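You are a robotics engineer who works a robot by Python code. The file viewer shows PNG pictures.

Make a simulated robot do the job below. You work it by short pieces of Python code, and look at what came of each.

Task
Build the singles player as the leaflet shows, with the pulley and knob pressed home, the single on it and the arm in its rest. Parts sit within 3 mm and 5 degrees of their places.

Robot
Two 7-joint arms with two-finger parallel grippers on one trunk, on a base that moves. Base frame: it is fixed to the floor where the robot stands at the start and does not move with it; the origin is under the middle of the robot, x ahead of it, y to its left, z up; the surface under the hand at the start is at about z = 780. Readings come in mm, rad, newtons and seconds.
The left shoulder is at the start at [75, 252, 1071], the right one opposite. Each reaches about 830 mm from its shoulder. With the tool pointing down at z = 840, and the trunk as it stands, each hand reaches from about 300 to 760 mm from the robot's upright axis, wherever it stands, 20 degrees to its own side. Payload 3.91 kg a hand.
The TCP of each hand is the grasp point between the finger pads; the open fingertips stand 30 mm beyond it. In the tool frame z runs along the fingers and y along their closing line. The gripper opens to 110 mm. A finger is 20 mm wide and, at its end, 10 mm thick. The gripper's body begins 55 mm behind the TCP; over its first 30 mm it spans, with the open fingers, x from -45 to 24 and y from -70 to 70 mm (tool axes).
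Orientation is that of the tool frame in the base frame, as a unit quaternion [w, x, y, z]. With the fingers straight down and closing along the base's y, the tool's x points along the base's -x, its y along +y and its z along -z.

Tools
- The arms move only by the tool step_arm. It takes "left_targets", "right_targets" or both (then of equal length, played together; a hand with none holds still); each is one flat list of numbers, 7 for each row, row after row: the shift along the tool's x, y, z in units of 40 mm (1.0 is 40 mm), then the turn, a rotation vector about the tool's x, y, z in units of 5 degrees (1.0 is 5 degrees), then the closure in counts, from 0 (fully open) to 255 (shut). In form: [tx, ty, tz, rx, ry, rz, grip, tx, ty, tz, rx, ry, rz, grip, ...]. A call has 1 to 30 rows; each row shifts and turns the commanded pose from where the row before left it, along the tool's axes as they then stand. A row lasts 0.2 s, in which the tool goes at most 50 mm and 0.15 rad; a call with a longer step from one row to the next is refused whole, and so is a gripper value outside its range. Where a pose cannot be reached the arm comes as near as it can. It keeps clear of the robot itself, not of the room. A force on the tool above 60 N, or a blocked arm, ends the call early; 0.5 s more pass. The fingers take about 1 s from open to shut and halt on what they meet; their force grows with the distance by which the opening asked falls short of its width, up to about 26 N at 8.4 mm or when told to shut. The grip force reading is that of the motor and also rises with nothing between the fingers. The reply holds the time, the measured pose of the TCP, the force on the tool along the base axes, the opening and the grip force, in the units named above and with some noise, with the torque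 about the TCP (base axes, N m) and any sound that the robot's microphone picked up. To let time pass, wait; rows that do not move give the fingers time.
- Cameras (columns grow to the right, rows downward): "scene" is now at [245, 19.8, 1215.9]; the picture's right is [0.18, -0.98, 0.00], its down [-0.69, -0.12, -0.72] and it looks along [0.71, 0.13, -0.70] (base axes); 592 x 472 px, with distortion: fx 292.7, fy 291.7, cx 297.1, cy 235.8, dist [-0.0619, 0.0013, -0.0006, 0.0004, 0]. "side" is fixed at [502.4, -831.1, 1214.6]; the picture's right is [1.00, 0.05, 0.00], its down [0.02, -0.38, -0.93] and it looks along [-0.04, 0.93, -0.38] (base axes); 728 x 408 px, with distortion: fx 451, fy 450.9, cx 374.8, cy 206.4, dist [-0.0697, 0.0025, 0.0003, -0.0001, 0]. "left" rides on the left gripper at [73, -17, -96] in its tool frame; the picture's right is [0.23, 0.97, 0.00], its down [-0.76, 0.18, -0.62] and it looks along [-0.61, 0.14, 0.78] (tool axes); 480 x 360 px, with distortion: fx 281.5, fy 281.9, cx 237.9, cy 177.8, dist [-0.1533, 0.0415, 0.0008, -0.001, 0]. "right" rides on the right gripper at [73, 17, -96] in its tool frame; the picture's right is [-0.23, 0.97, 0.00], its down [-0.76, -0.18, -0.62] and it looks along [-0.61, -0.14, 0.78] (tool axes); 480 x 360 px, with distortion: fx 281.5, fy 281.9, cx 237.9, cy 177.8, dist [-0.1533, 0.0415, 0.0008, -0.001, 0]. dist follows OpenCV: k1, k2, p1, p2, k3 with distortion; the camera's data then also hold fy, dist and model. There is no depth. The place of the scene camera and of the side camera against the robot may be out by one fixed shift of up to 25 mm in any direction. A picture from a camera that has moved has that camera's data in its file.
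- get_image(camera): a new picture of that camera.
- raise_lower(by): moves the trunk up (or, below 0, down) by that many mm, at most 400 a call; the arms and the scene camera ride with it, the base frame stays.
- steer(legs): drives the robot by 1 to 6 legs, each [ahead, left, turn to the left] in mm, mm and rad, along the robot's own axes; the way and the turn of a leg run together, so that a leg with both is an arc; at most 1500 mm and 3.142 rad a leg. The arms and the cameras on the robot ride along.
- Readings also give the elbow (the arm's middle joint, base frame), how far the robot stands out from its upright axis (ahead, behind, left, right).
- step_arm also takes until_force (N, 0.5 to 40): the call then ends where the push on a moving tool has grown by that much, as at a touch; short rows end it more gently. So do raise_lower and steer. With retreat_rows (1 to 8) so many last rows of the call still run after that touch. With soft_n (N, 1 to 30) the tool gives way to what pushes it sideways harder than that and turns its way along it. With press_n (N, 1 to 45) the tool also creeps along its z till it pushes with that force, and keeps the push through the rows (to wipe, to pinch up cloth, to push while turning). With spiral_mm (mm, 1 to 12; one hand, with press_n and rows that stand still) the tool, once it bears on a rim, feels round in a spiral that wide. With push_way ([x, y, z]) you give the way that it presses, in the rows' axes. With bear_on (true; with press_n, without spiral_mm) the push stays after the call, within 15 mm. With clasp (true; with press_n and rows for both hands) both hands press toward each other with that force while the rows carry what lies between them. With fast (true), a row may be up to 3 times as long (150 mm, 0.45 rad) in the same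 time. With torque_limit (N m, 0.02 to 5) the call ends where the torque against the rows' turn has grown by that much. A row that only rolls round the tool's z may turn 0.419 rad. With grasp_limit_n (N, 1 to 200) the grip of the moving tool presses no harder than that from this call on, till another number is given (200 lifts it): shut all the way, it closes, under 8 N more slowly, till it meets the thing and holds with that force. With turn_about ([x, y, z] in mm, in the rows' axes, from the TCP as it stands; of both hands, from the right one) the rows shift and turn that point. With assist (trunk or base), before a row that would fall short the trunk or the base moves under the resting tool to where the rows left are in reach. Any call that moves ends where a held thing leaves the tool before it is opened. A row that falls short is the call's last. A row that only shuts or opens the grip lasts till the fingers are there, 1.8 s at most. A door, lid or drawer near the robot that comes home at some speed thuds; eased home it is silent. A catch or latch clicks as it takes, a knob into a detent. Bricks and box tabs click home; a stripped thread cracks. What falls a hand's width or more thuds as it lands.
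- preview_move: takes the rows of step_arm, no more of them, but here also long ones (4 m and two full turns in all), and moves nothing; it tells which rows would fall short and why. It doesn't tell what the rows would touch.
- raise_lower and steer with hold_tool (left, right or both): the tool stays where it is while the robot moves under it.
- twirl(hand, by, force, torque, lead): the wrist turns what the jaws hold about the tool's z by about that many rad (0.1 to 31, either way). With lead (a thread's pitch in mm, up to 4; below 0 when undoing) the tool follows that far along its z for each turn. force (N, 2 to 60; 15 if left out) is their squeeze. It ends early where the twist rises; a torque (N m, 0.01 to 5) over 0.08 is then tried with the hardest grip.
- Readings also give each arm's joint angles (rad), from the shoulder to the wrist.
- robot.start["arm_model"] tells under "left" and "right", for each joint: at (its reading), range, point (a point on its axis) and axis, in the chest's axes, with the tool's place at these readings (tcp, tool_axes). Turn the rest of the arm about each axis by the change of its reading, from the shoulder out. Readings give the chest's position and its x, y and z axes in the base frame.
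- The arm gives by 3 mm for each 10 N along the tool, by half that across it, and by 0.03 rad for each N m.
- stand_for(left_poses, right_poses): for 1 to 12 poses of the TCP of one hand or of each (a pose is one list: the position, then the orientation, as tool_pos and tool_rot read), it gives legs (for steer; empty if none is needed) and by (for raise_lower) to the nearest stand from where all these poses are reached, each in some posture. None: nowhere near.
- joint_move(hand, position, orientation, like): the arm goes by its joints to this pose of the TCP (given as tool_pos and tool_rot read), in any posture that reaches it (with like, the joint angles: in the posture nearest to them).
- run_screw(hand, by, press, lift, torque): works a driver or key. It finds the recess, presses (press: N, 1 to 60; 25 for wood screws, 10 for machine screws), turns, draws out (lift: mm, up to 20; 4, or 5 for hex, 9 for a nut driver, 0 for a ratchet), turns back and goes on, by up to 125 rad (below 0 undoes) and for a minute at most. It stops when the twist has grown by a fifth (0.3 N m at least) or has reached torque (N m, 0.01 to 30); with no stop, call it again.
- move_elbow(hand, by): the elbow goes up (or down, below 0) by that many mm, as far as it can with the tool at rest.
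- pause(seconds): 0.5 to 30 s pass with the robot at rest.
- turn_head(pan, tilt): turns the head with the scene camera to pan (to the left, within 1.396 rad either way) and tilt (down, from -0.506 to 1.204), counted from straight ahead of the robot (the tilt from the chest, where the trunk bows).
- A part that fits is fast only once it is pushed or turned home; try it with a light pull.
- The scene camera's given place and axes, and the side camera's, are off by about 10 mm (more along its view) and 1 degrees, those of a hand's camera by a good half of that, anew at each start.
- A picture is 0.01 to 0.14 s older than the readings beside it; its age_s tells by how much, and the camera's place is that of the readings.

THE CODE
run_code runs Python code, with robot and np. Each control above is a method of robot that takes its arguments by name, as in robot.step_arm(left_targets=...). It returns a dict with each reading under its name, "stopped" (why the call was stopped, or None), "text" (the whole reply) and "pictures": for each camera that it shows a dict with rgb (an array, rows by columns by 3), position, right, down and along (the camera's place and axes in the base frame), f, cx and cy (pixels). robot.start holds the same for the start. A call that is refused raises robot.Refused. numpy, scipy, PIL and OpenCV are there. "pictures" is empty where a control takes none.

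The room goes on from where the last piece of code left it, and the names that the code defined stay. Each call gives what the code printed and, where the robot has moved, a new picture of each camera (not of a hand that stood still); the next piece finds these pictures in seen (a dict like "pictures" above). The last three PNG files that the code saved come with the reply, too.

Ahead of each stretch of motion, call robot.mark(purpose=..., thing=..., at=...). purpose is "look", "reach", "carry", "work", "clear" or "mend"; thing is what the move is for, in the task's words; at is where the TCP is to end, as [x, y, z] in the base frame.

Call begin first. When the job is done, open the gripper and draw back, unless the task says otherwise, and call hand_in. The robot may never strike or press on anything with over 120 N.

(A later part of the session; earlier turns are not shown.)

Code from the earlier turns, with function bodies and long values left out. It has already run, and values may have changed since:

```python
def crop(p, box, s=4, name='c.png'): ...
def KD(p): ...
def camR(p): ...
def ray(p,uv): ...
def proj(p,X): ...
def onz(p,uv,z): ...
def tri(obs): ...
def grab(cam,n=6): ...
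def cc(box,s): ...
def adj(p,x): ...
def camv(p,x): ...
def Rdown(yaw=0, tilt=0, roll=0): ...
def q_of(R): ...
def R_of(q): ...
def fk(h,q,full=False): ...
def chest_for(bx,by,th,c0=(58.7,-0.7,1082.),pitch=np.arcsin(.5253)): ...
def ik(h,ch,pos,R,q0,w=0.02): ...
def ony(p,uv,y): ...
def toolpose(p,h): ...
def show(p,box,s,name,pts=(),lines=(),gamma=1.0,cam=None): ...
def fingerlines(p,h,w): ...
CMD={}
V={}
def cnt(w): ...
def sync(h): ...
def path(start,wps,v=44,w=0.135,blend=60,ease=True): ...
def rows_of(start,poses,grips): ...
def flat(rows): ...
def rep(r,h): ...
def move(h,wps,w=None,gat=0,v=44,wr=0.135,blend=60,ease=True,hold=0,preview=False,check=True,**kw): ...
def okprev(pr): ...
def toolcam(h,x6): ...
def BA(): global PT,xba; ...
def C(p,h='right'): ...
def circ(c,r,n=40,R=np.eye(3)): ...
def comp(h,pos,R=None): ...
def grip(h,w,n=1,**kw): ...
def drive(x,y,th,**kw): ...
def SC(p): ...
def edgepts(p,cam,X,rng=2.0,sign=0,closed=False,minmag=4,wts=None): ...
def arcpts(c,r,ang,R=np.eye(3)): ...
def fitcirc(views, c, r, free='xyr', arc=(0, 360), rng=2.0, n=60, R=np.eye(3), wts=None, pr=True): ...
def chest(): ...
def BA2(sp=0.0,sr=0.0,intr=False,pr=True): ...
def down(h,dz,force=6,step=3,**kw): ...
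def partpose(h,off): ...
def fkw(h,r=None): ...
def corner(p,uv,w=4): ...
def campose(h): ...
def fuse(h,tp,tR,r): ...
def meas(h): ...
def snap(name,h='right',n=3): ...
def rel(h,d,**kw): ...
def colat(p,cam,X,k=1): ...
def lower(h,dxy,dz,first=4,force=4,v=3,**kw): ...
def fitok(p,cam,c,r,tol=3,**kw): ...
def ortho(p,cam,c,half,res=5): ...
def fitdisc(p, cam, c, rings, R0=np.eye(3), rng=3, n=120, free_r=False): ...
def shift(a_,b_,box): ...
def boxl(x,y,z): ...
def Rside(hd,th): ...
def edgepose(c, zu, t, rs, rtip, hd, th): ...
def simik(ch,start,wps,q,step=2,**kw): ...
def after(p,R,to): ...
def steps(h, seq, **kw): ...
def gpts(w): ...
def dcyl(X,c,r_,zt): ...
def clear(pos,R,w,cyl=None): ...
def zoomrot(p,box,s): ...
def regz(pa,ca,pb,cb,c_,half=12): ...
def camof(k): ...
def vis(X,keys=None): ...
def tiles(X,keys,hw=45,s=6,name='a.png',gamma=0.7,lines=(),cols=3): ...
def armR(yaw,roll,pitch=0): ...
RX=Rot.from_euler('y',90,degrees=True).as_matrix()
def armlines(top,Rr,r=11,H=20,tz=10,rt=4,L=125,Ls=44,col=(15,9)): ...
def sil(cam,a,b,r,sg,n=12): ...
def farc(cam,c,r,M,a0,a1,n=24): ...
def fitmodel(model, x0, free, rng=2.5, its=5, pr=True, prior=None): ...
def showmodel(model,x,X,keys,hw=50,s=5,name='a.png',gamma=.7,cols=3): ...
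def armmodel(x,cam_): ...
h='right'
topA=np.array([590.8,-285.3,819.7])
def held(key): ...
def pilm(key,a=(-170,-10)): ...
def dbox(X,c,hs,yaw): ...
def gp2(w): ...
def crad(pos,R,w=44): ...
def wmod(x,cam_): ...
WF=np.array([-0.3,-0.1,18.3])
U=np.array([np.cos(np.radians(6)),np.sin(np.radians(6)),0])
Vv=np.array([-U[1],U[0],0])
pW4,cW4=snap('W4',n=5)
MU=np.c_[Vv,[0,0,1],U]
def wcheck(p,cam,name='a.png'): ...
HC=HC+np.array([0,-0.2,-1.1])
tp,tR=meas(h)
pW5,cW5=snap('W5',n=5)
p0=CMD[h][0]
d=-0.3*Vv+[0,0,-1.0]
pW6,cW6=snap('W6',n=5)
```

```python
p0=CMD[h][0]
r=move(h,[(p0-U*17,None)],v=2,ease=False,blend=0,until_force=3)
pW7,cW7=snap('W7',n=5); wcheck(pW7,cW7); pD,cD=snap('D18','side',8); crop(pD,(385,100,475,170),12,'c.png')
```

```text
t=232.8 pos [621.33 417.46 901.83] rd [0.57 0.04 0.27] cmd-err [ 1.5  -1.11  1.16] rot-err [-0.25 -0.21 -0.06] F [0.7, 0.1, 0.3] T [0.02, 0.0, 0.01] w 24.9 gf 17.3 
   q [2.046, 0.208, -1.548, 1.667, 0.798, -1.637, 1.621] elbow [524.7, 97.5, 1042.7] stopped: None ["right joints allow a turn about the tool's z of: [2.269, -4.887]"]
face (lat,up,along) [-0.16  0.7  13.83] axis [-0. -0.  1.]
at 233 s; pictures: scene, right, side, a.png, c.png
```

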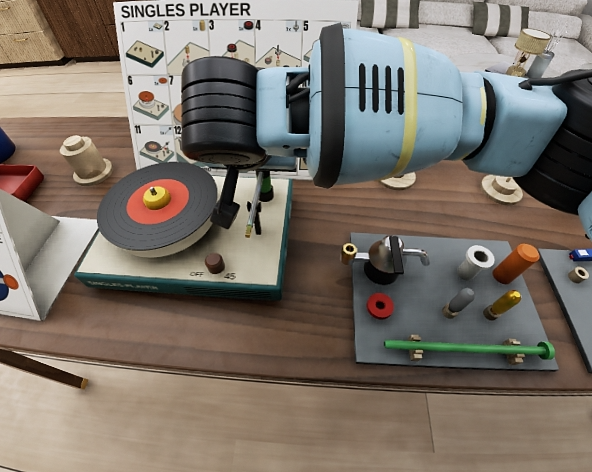

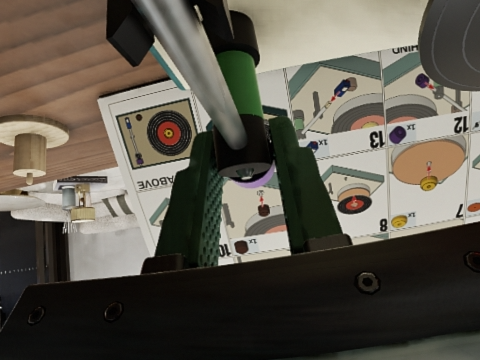

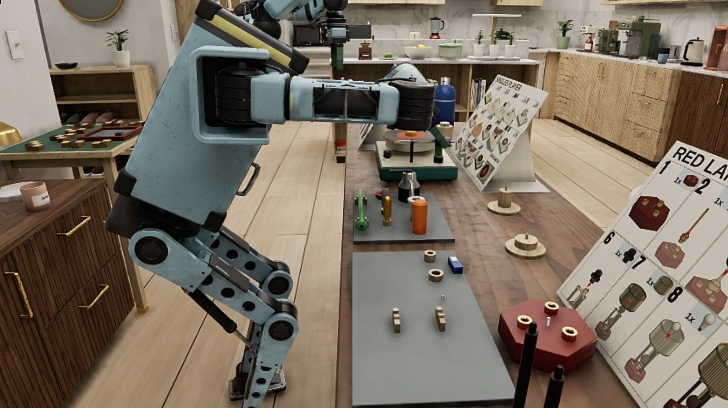

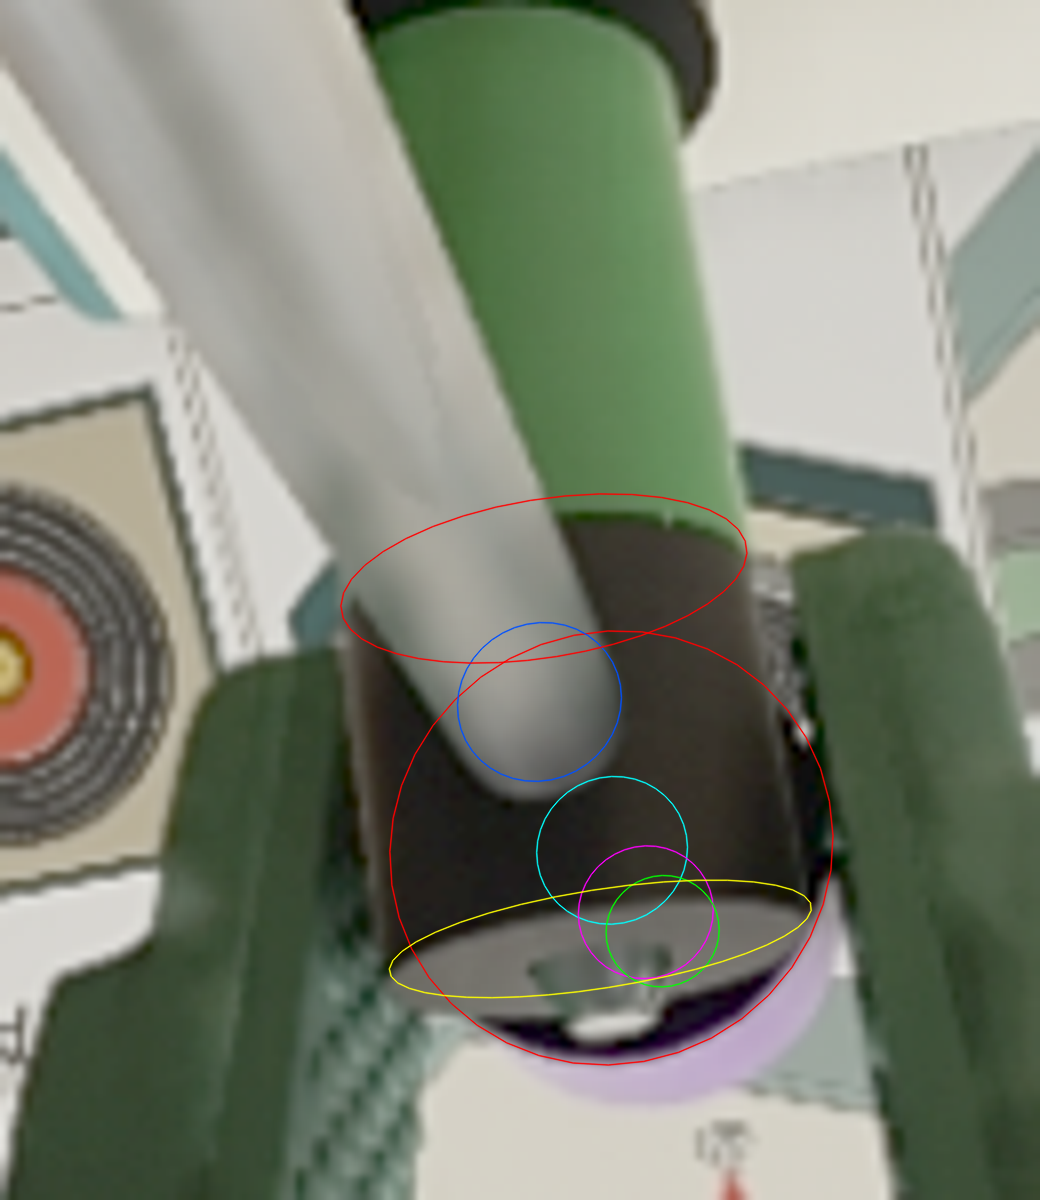

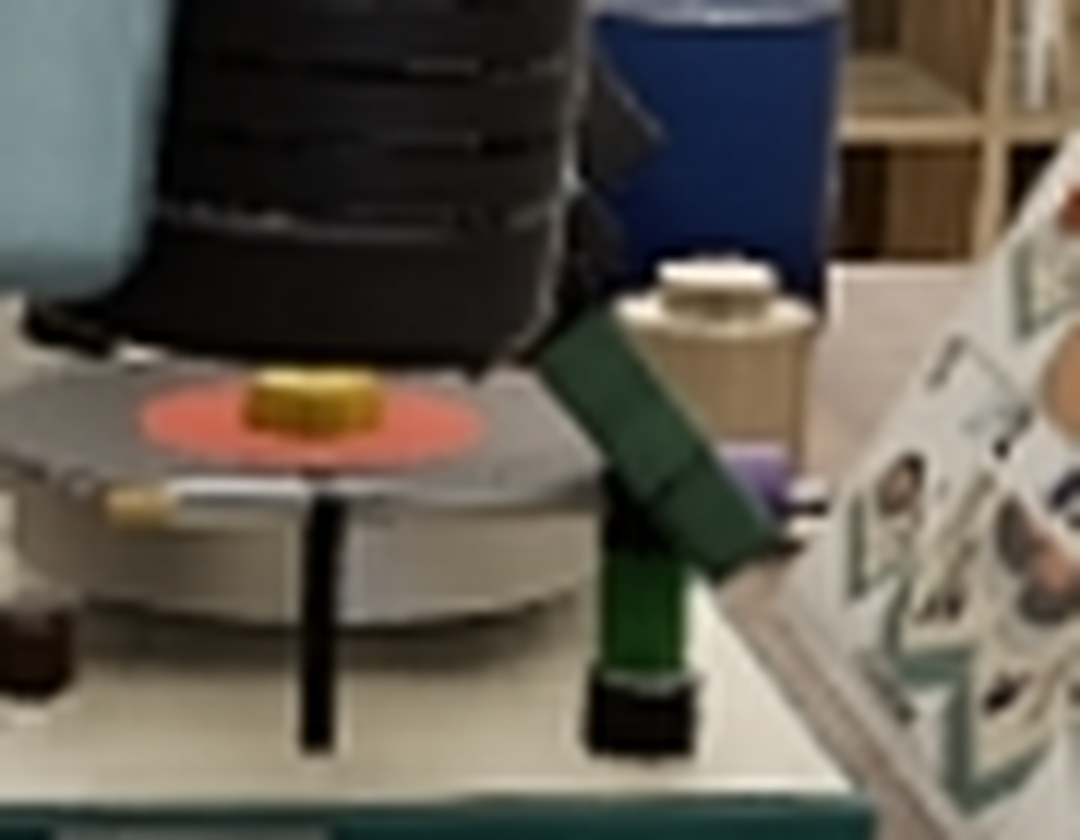

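```python
p0=CMD[h][0]
r=move(h,[(p0-U*2.5,None)],v=1.0,ease=False,blend=0,until_force=3,hold=2)
pW8,cW8=snap('W8',n=5); wcheck(pW8,cW8); pD,cD=snap('D19','side',8); crop(pD,(385,100,475,170),12,'c.png')
```

```text
t=234.1 pos [619.49 417.28 901.57] rd [-0.29 -1.28 -0.07] cmd-err [ 2.14 -1.04  0.9 ] rot-err [-0.17 -0.46 -0.12] F [0.0, 0.4, 1.7] T [0.02, -0.06, -0.03] w 24.9 gf 17.4 
   q [2.044, 0.206, -1.548, 1.67, 0.792, -1.641, 1.627] elbow [525.0, 100.1, 1046.3] stopped: stopped in row 4 (right hand): the force on the tool changed by as much as was asked; the commanded pose now lies on the row's line, as far along as the tool got ["right joints allow a turn about the tool's z of: [2.269, -4.887]", "stopped in row 4 (right hand): the force on the tool changed by as much as was asked; the commanded pose now lies on the row's line, as far along as the tool got"]
face (lat,up,along) [-0.15  0.5  12.04] axis [-0.  0.  1.]
at 234 s; pictures: scene, side, a.png, c.png
```

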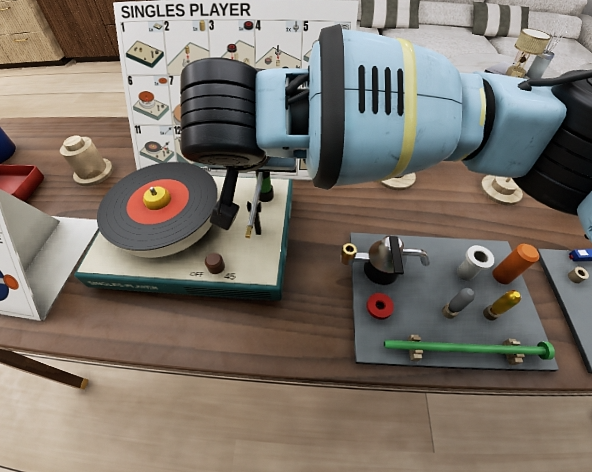

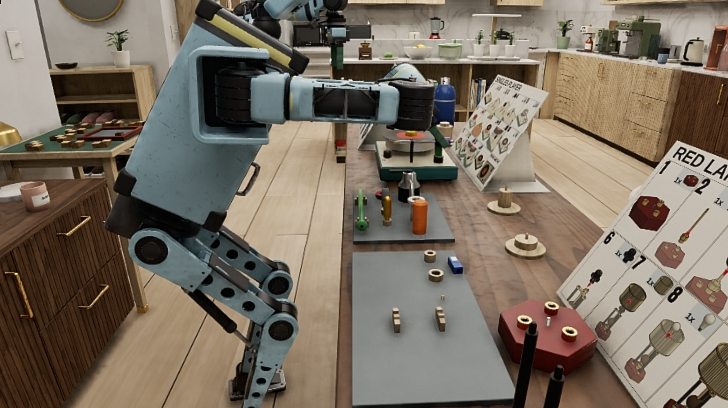

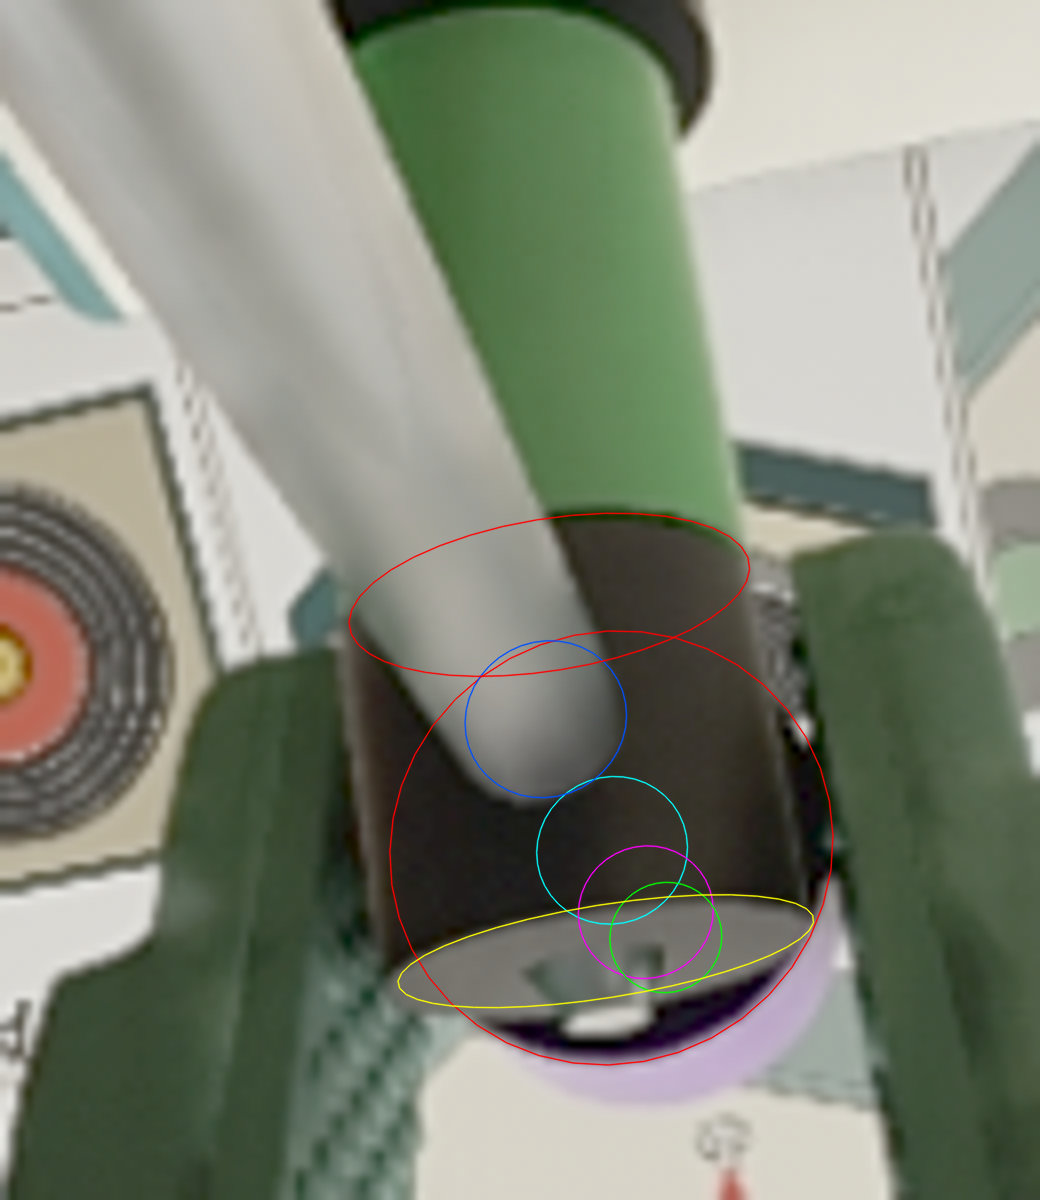

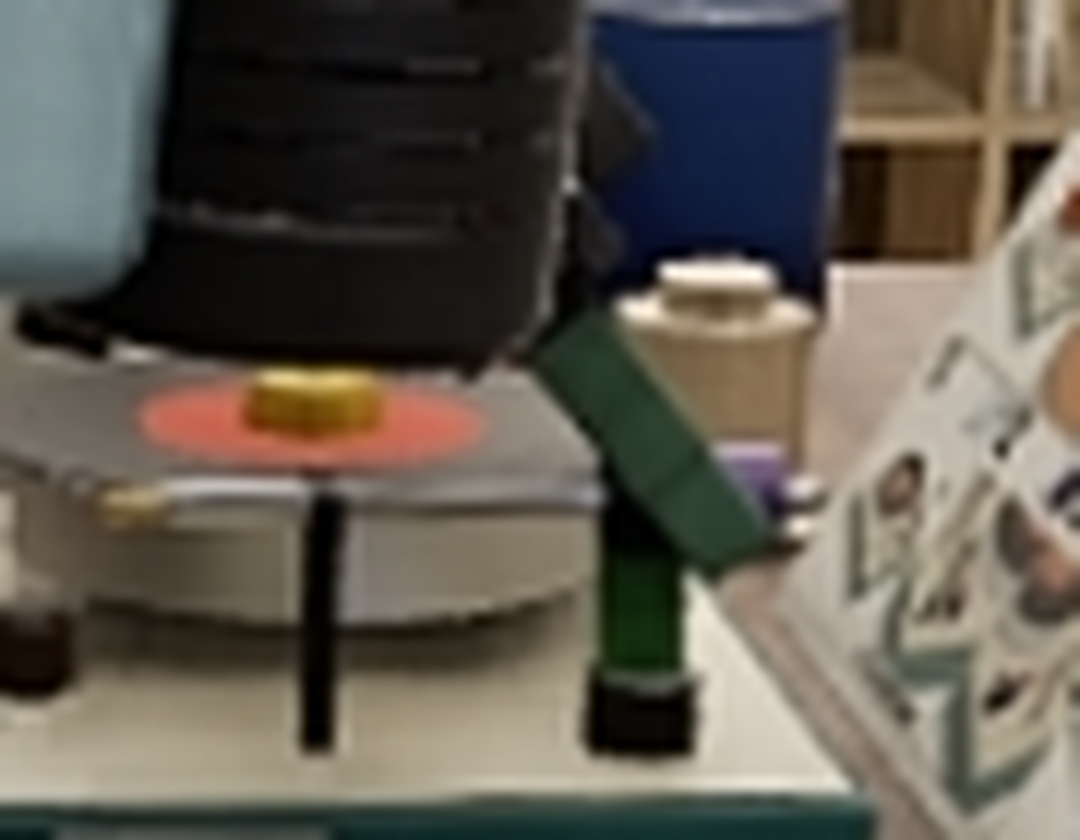

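```python
robot.mark(purpose='clear',thing='counterweight',at=[618,410,968])
r=grip(h,42)
p0=CMD[h][0]
r=move(h,[(p0+[0,0,32],Rdown(6,34)),([618,410,968],Rdown(2,12))],v=24,blend=15)
pW9,cW9=snap('W9',n=5); pS,cS=snap('S27','scene',8); pD,cD=snap('D20','side',8)
crop(pW9,(160,0,340,200),5,'a.png')
crop(pS,(220,140,300,250),9,'b.png')
crop(pD,(385,110,475,170),12,'c.png')
```

```text
t=234.6 pos [619.49 417.24 901.5 ] rd [-0.29 -1.24 -0.1 ] cmd-err [-0.   -0.04 -0.07] rot-err [-0.01  0.09 -0.  ] F [-0.5, 0.4, 0.5] T [0.01, 0.01, -0.02] w 42.0 gf 0.1 
   q [2.044, 0.206, -1.548, 1.67, 0.792, -1.641, 1.627] elbow [525.0, 100.1, 1046.3] stopped: None ["right joints allow a turn about the tool's z of: [2.269, -4.887]"]
t=236.6 pos [619.18 410.79 967.33] rd [-0.28 -0.79 -0.43] cmd-err [ 1.18  0.79 -0.67] rot-err [0.09 0.3  0.09] F [-0.2, 0.0, -0.1] T [-0.02, 0.01, 0.0] w 42.0 gf 0.1 
   q [2.112, 0.15, -1.295, 1.342, 1.288, -1.801, 1.393] elbow [523.1, 117.1, 1076.3] stopped: None ["right joints allow a turn about the tool's z of: [1.571, -4.363]"]
at 237 s; pictures: scene, right, side, a.png, b.png, c.png
```

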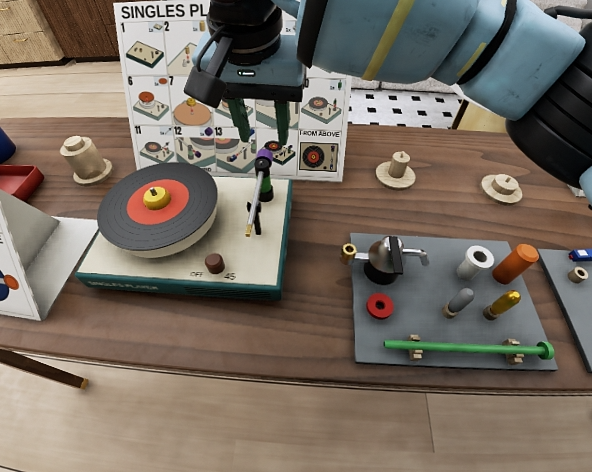

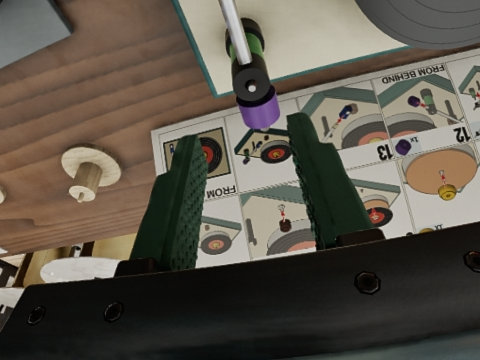

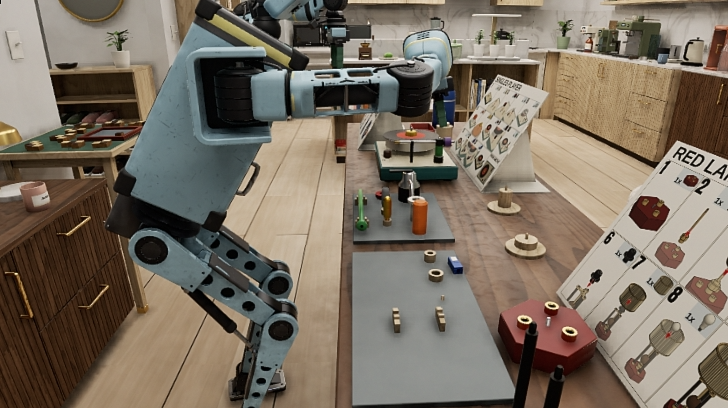

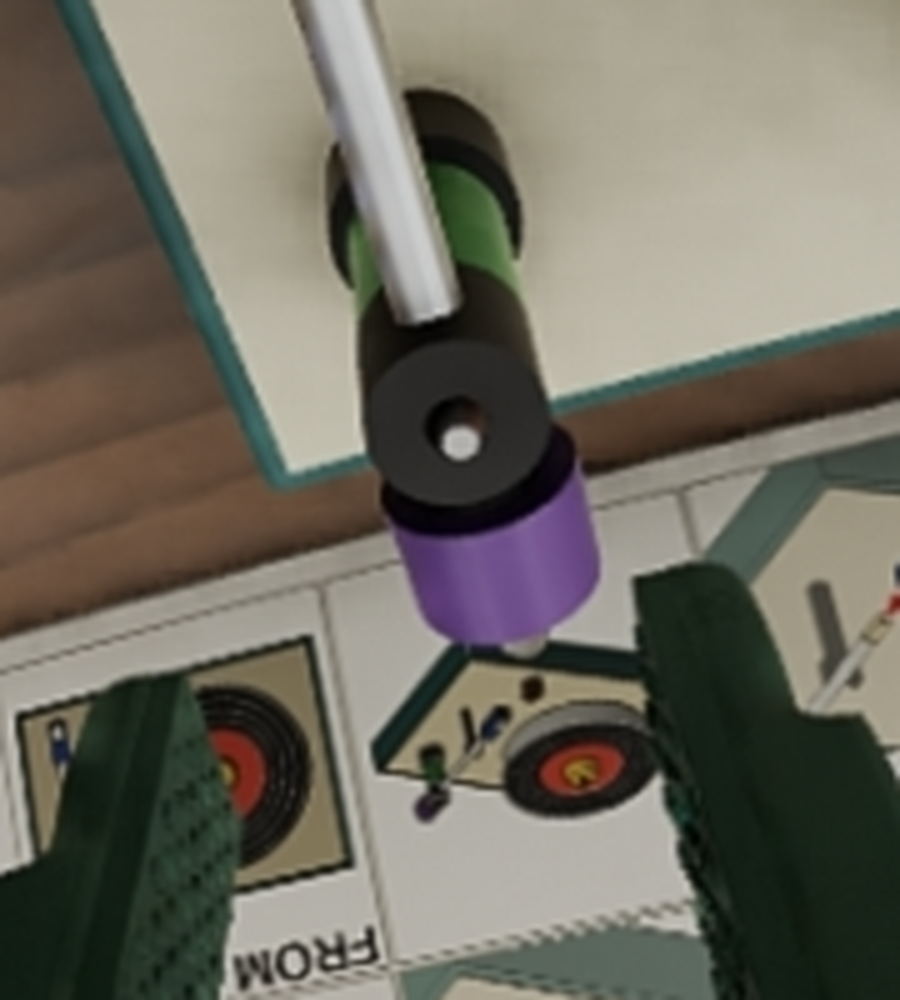

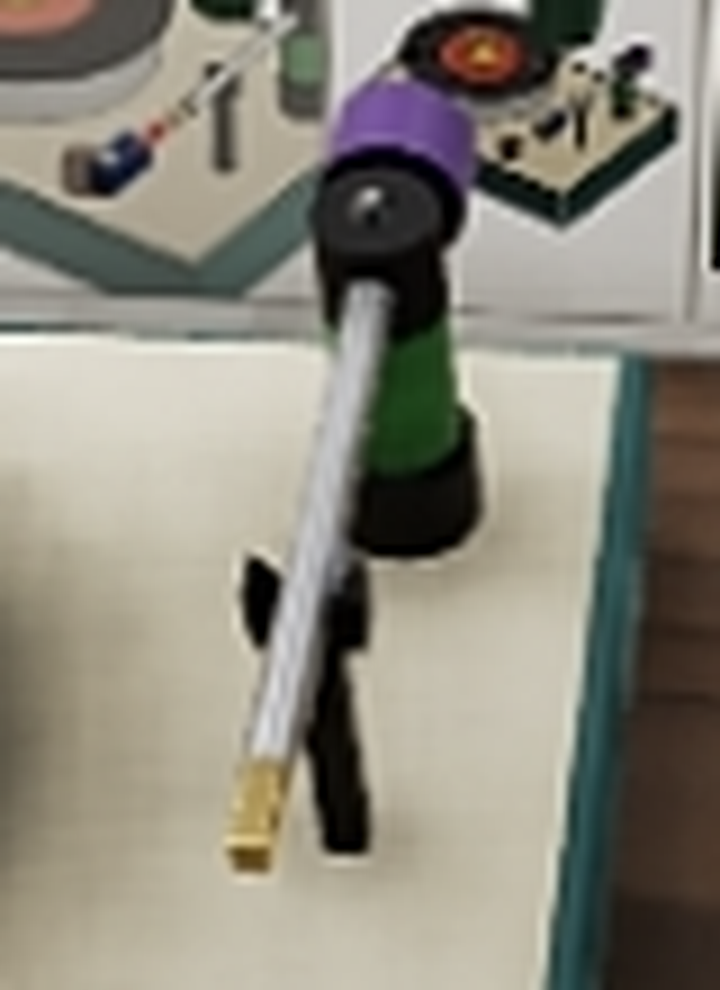

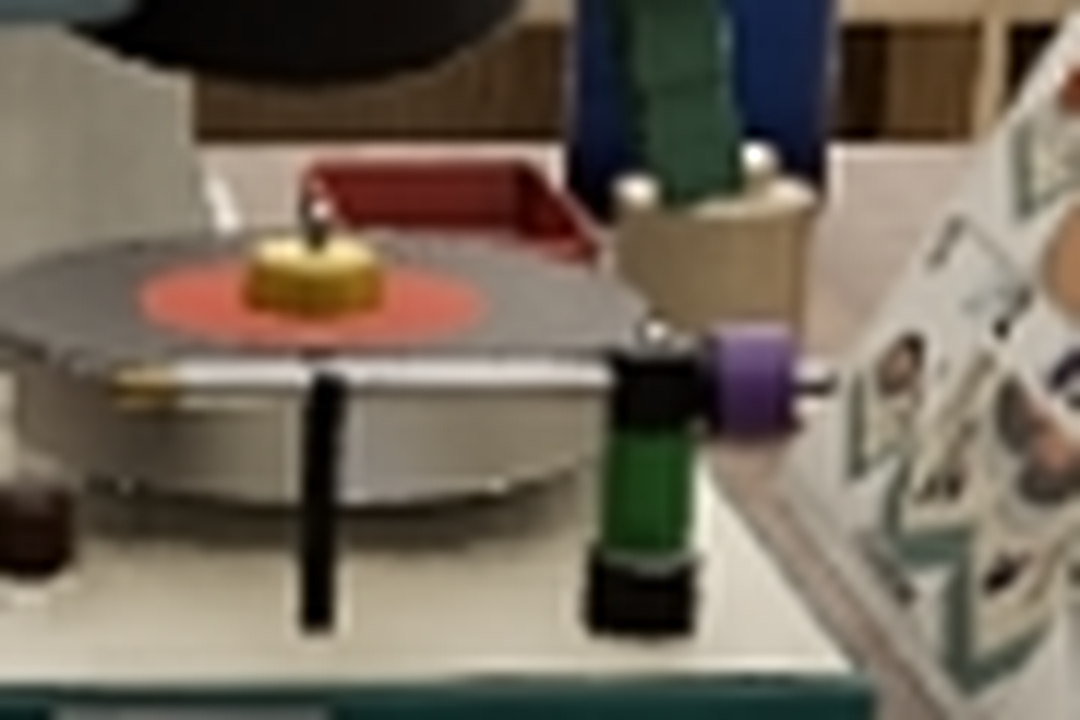

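```python
hubt=fitcirc([(pW9,cW9,(-100,100))],[619.5,417.5,898],11,'xyr',rng=2.5)
H2=np.array([hubt[0],hubt[1],888.0])
def wm(x,cam_):
    cam=cam_('W9'); c=H2+Vv*x['lat']+[0,0,-0.5]
    return [('W9',farc(cam,c+U*x['f'],13,MU,-70,70)),('W9',farc(cam,c+U*x['b'],13,MU,-70,70))]
xx=fitmodel(wm,dict(f=14.5,b=32.5,lat=0),['f','b','lat'],rng=3)
Ma=armR(5.3,15.4).as_matrix(); ca=topA-Ma[:,2]*10
show(V['I4'],(270,205,330,265),14,'a.png',lines=[circ(topA,11,R=Ma),circ(ca+Ma[:,0]*14,8,R=Ma@RX)],gamma=.6,cam=camof('I4'))
ks=[o[1] for o in vis([603,-115,800])[:12]]; print(vis([603,-115,800])[:14])
tiles([603,-115,800],ks,hw=55,s=3,name='b.png',cols=4)
```

```text
circle [619.34 418.61 898.    10.99] n 51 med 0.1
{'f': 13.99, 'b': 32.16, 'lat': -0.05} n 46 med 0.08
[(156, 'L2', [339.0, 99.0], [525.0, -102.0, 935.0]), (156, 'L3', [339.0, 99.0], [525.0, -102.0, 935.0]), (185, 'I2', [450.0, 165.0], [461.0, -150.0, 914.0]), (185, 'I3', [450.0, 165.0], [461.0, -150.0, 914.0]), (189, 'P2', [270.0, 168.0], [523.0, -32.0, 950.0]), (189, 'P3', [270.0, 168.0], [523.0, -32.0, 950.0]), (201, 'I1', [429.0, 76.0], [478.0, -135.0, 957.0]), (213, 'L1', [313.0, 59.0], [526.0, -105.0, 998.0]), (223, 'P1', [269.0, 133.0], [521.0, -34.0, 991.0]), (248, 'K1', [330.0, 232.0], [417.0, -51.0, 950.0]), (258, 'R1', [325.0, 91.0], [486.0, -136.0, 1029.0]), (475, 'R0', [179.0, 162.0], [358.0, 36.0, 1177.0]), (649, 'S20', [583.0, 258.0], [285.0, 305.0, 1179.0]), (649, 'S21', [583.0, 258.0], [285.0, 305.0, 1180.0])]
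at 237 s; pictures: a.png, b.png
```

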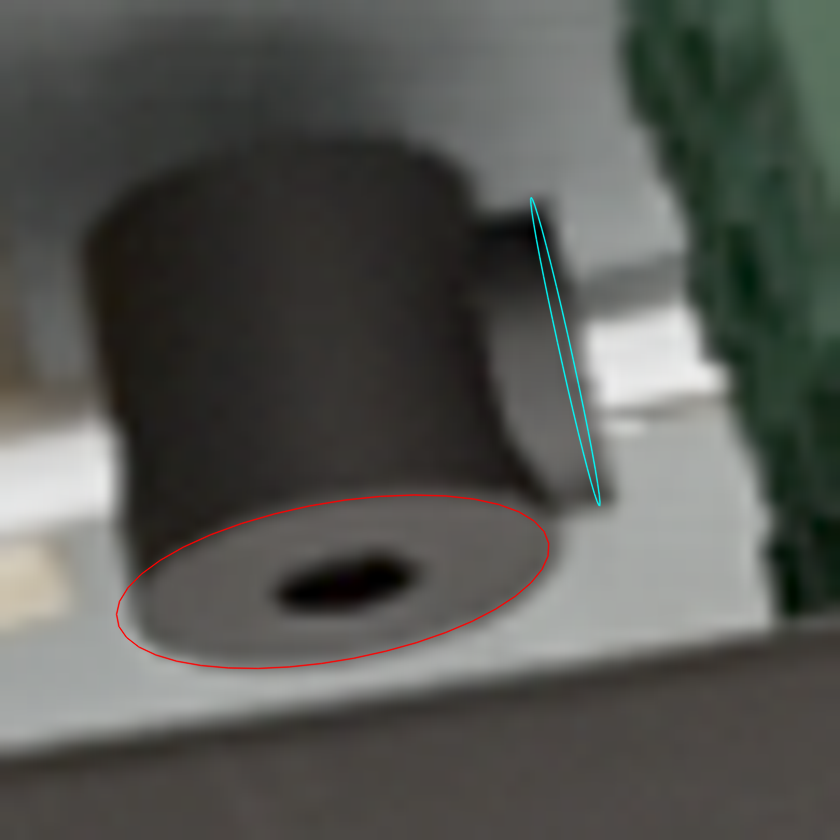

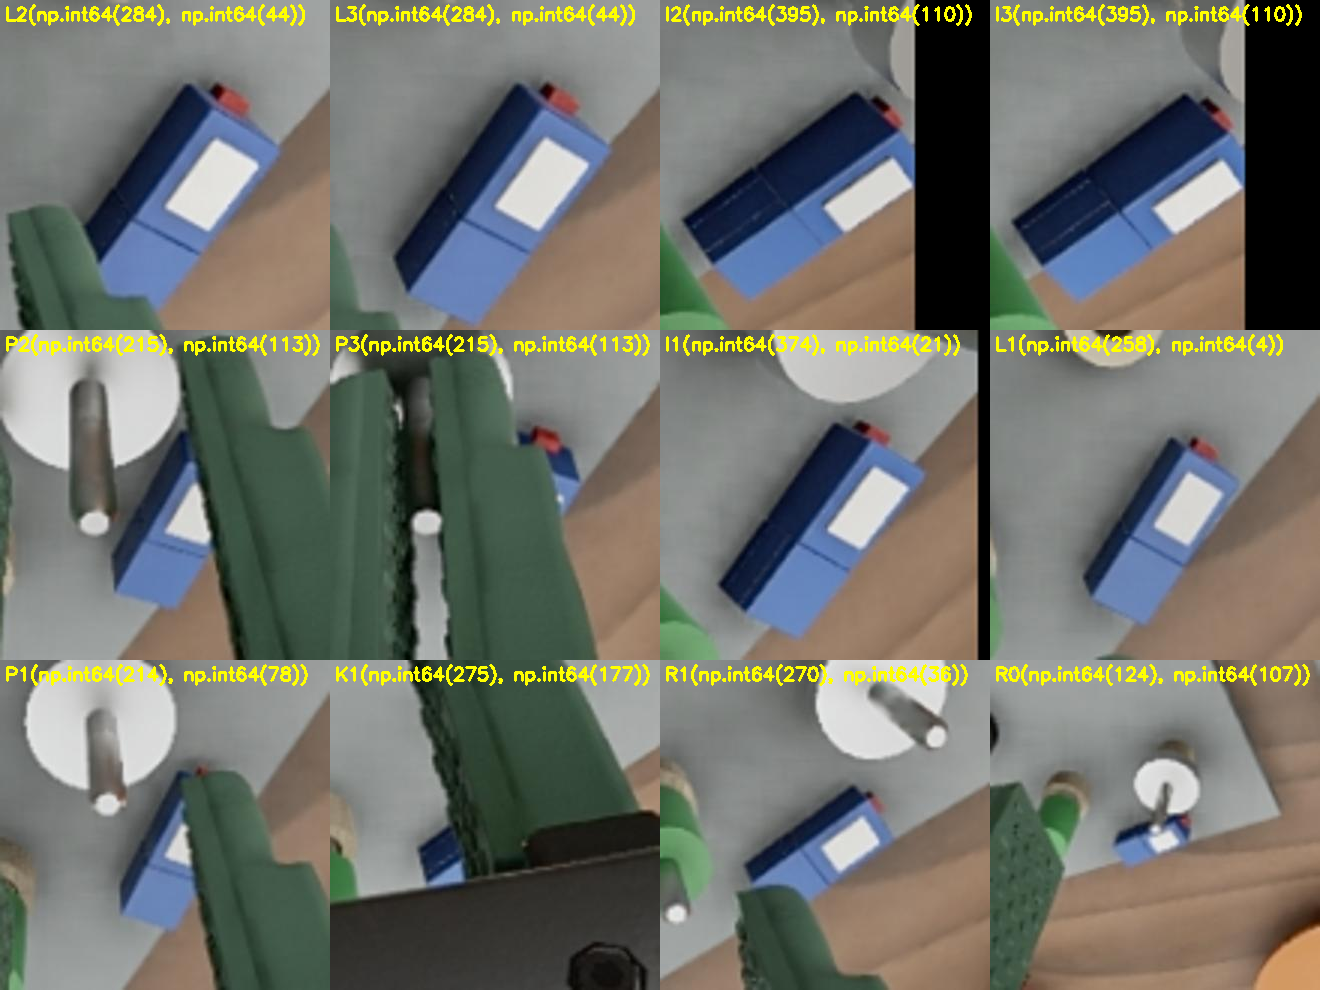

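```python
f=cc((284,44),3); T4=np.array([onz(camof('L3'),f(u-330,v),805) for u,v in [(542,100),(611,152),(479,325),(409,291)]]); print(T4, [onz(camof('L3'),f(u-330,v),790) for u,v in [(520,83),(394,258)]])
def seg(a,b,n=14,t0=.12,t1=.88): a=np.array(a);b=np.array(b); return np.linspace(a+(b-a)*t0,a+(b-a)*t1,n)
def cpts(x):
    M=armR(x['yaw'],x.get('roll',0),x.get('pitch',0)).as_matrix(); c=np.array([x['x'],x['y'],x['z']])
    return (lambda i,j,k: c+M@np.array([i*x['L']/2,j*x['W']/2,k*x['H']/2])),M,c
def cm(x,cam_):
    P,M,c=cpts(x); o=[]
    for k in ['L3','I1','L1']:
        o+=[(k,seg(P(-1,-1,1),P(1,-1,1))),(k,seg(P(-1,1,1),P(1,1,1))),(k,seg(P(1,-1,1),P(1,1,1))),(k,seg(P(-1,-1,1),P(-1,1,1))),(k,seg(P(-1,-1,-1),P(1,-1,-1)))]
    for k in ['A1b']:
        o+=[(k,seg(P(1,-1,1),P(1,1,1))),(k,seg(P(1,-1,-1),P(1,1,-1))),(k,seg(P(1,1,1),P(0,1,1))),(k,seg(P(1,-1,-1),P(0,-1,-1))),(k,seg(P(1,-1,1),P(0,-1,1)))]
    return o
c0=T4.mean(0); d0=(T4[2]+T4[3]-T4[0]-T4[1])/2
xc=dict(x=c0[0],y=c0[1],z=797.5,yaw=np.degrees(np.arctan2(d0[1],d0[0])),L=np.linalg.norm(d0),W=14,H=15)
xc=fitmodel(cm,xc,list(xc),rng=3)
showmodel(cm,xc,[603,-125,800],['L3','I1','L1','A1b'],hw=55,s=5,cols=2)
crop(V['A2'],(425,85,480,140),16,'b.png'); show(V['A1b'],(435,88,480,135),18,'c.png',gamma=.55)
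```

```text
[[ 597.5  -102.18  805.  ]
 [ 613.93 -100.27  805.  ]
 [ 622.2  -138.1   805.  ]
 [ 605.99 -141.08  805.  ]] [array([ 600.27, -102.75,  790.  ]), array([ 607.37, -142.07,  790.  ])]
{'x': 610.14, 'y': -120.84, 'z': 797.93, 'yaw': -79.52, 'L': 39.37, 'W': 15.6, 'H': 13.73} n 271 med 0.31
at 237 s; pictures: a.png, b.png, c.png
```

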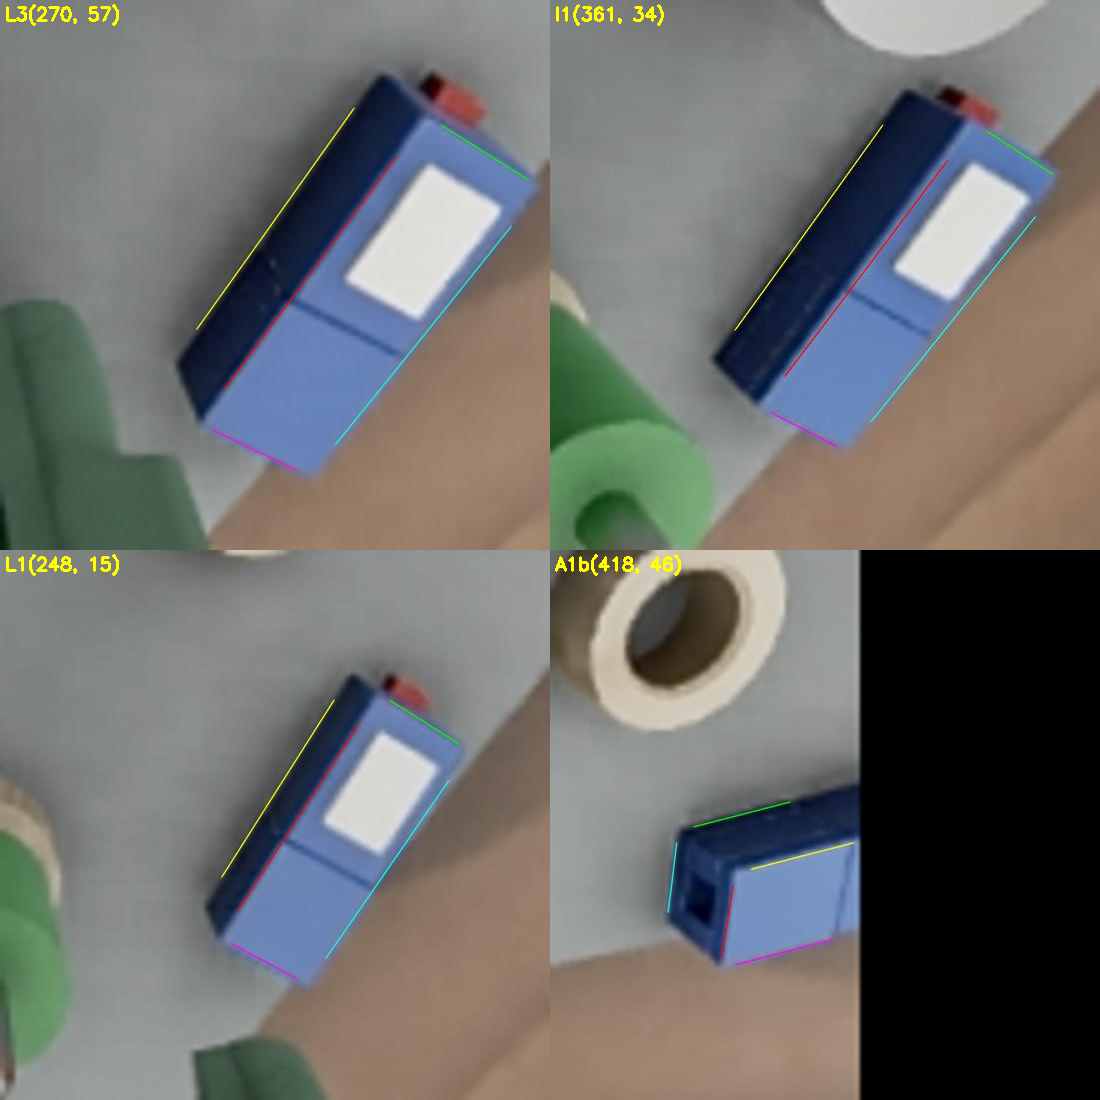

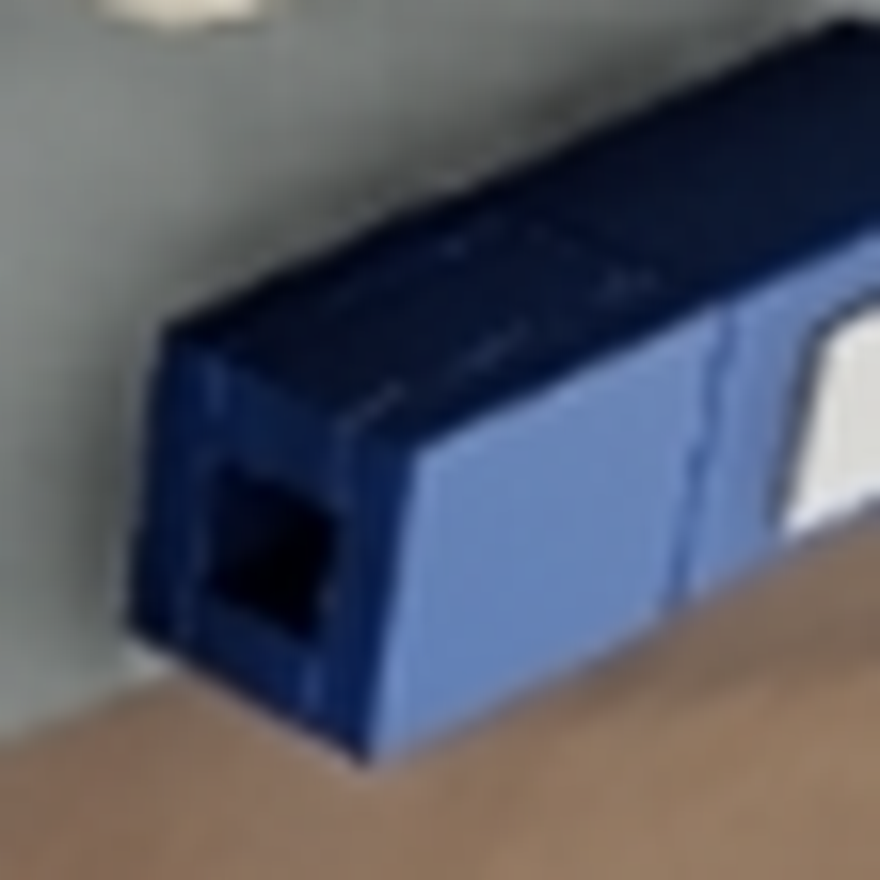

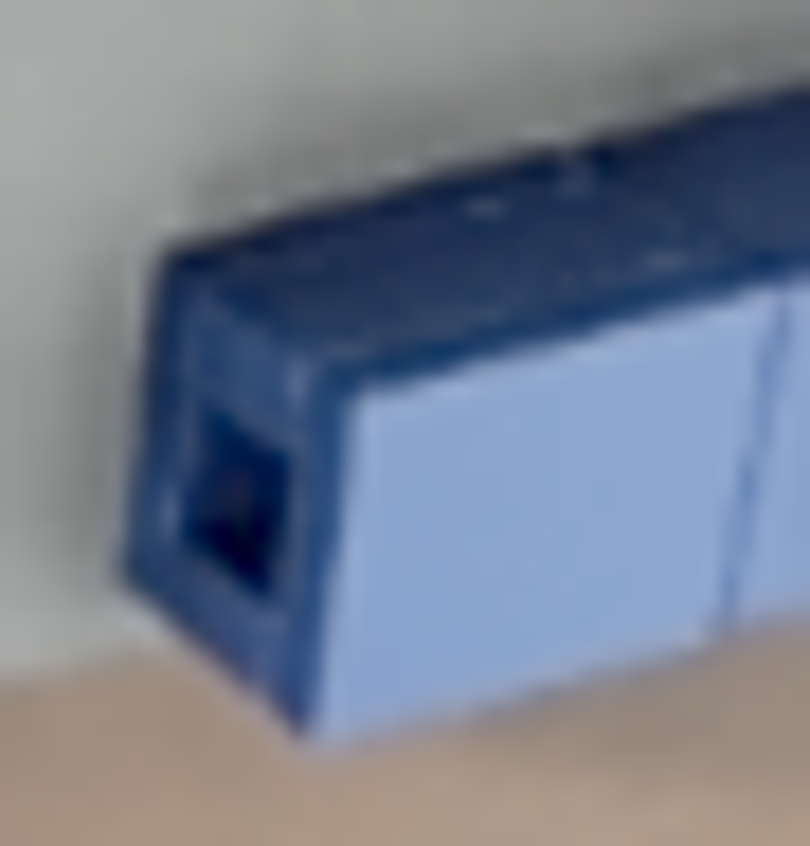

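```python
vv=vis([470,-294,810]); print(vv[:8])
ks=[o[1] for o in vv[:8] if o[1] not in('I3','L3')]
tiles([470,-294,810],ks[:6],hw=22,s=11,name='a.png',cols=3)
cS=camof('S27')
for nm,uv in [('orange',(505,277)),('white',(468,275)),('head',(379,275)),('brass',(491,315))]: print(nm,onz(cS,uv,790))
cD=camof('D20'); print([onz(cD,uv,800) for uv in [(430,254),(435,273)]])
```

```text
[(178, 'I2', [46.0, 202.0], [461.0, -150.0, 914.0]), (178, 'I3', [46.0, 202.0], [461.0, -150.0, 914.0]), (217, 'I1', [108.0, 190.0], [478.0, -135.0, 957.0]), (270, 'R1', [58.0, 72.0], [486.0, -136.0, 1029.0]), (272, 'L1', [43.0, 145.0], [526.0, -105.0, 998.0]), (301, 'P3', [29.0, 250.0], [523.0, -32.0, 950.0]), (302, 'P2', [29.0, 250.0], [523.0, -32.0, 950.0]), (321, 'P1', [53.0, 214.0], [521.0, -34.0, 991.0])]
orange [551.28  23.09 790.  ]
white [545.6   81.92 790.  ]
head [523.13 219.6  790.  ]
brass [482.89  59.29 790.  ]
[array([567.81, -84.99, 800.  ]), array([ 572.45, -153.71,  800.  ])]
at 237 s; pictures: a.png
```

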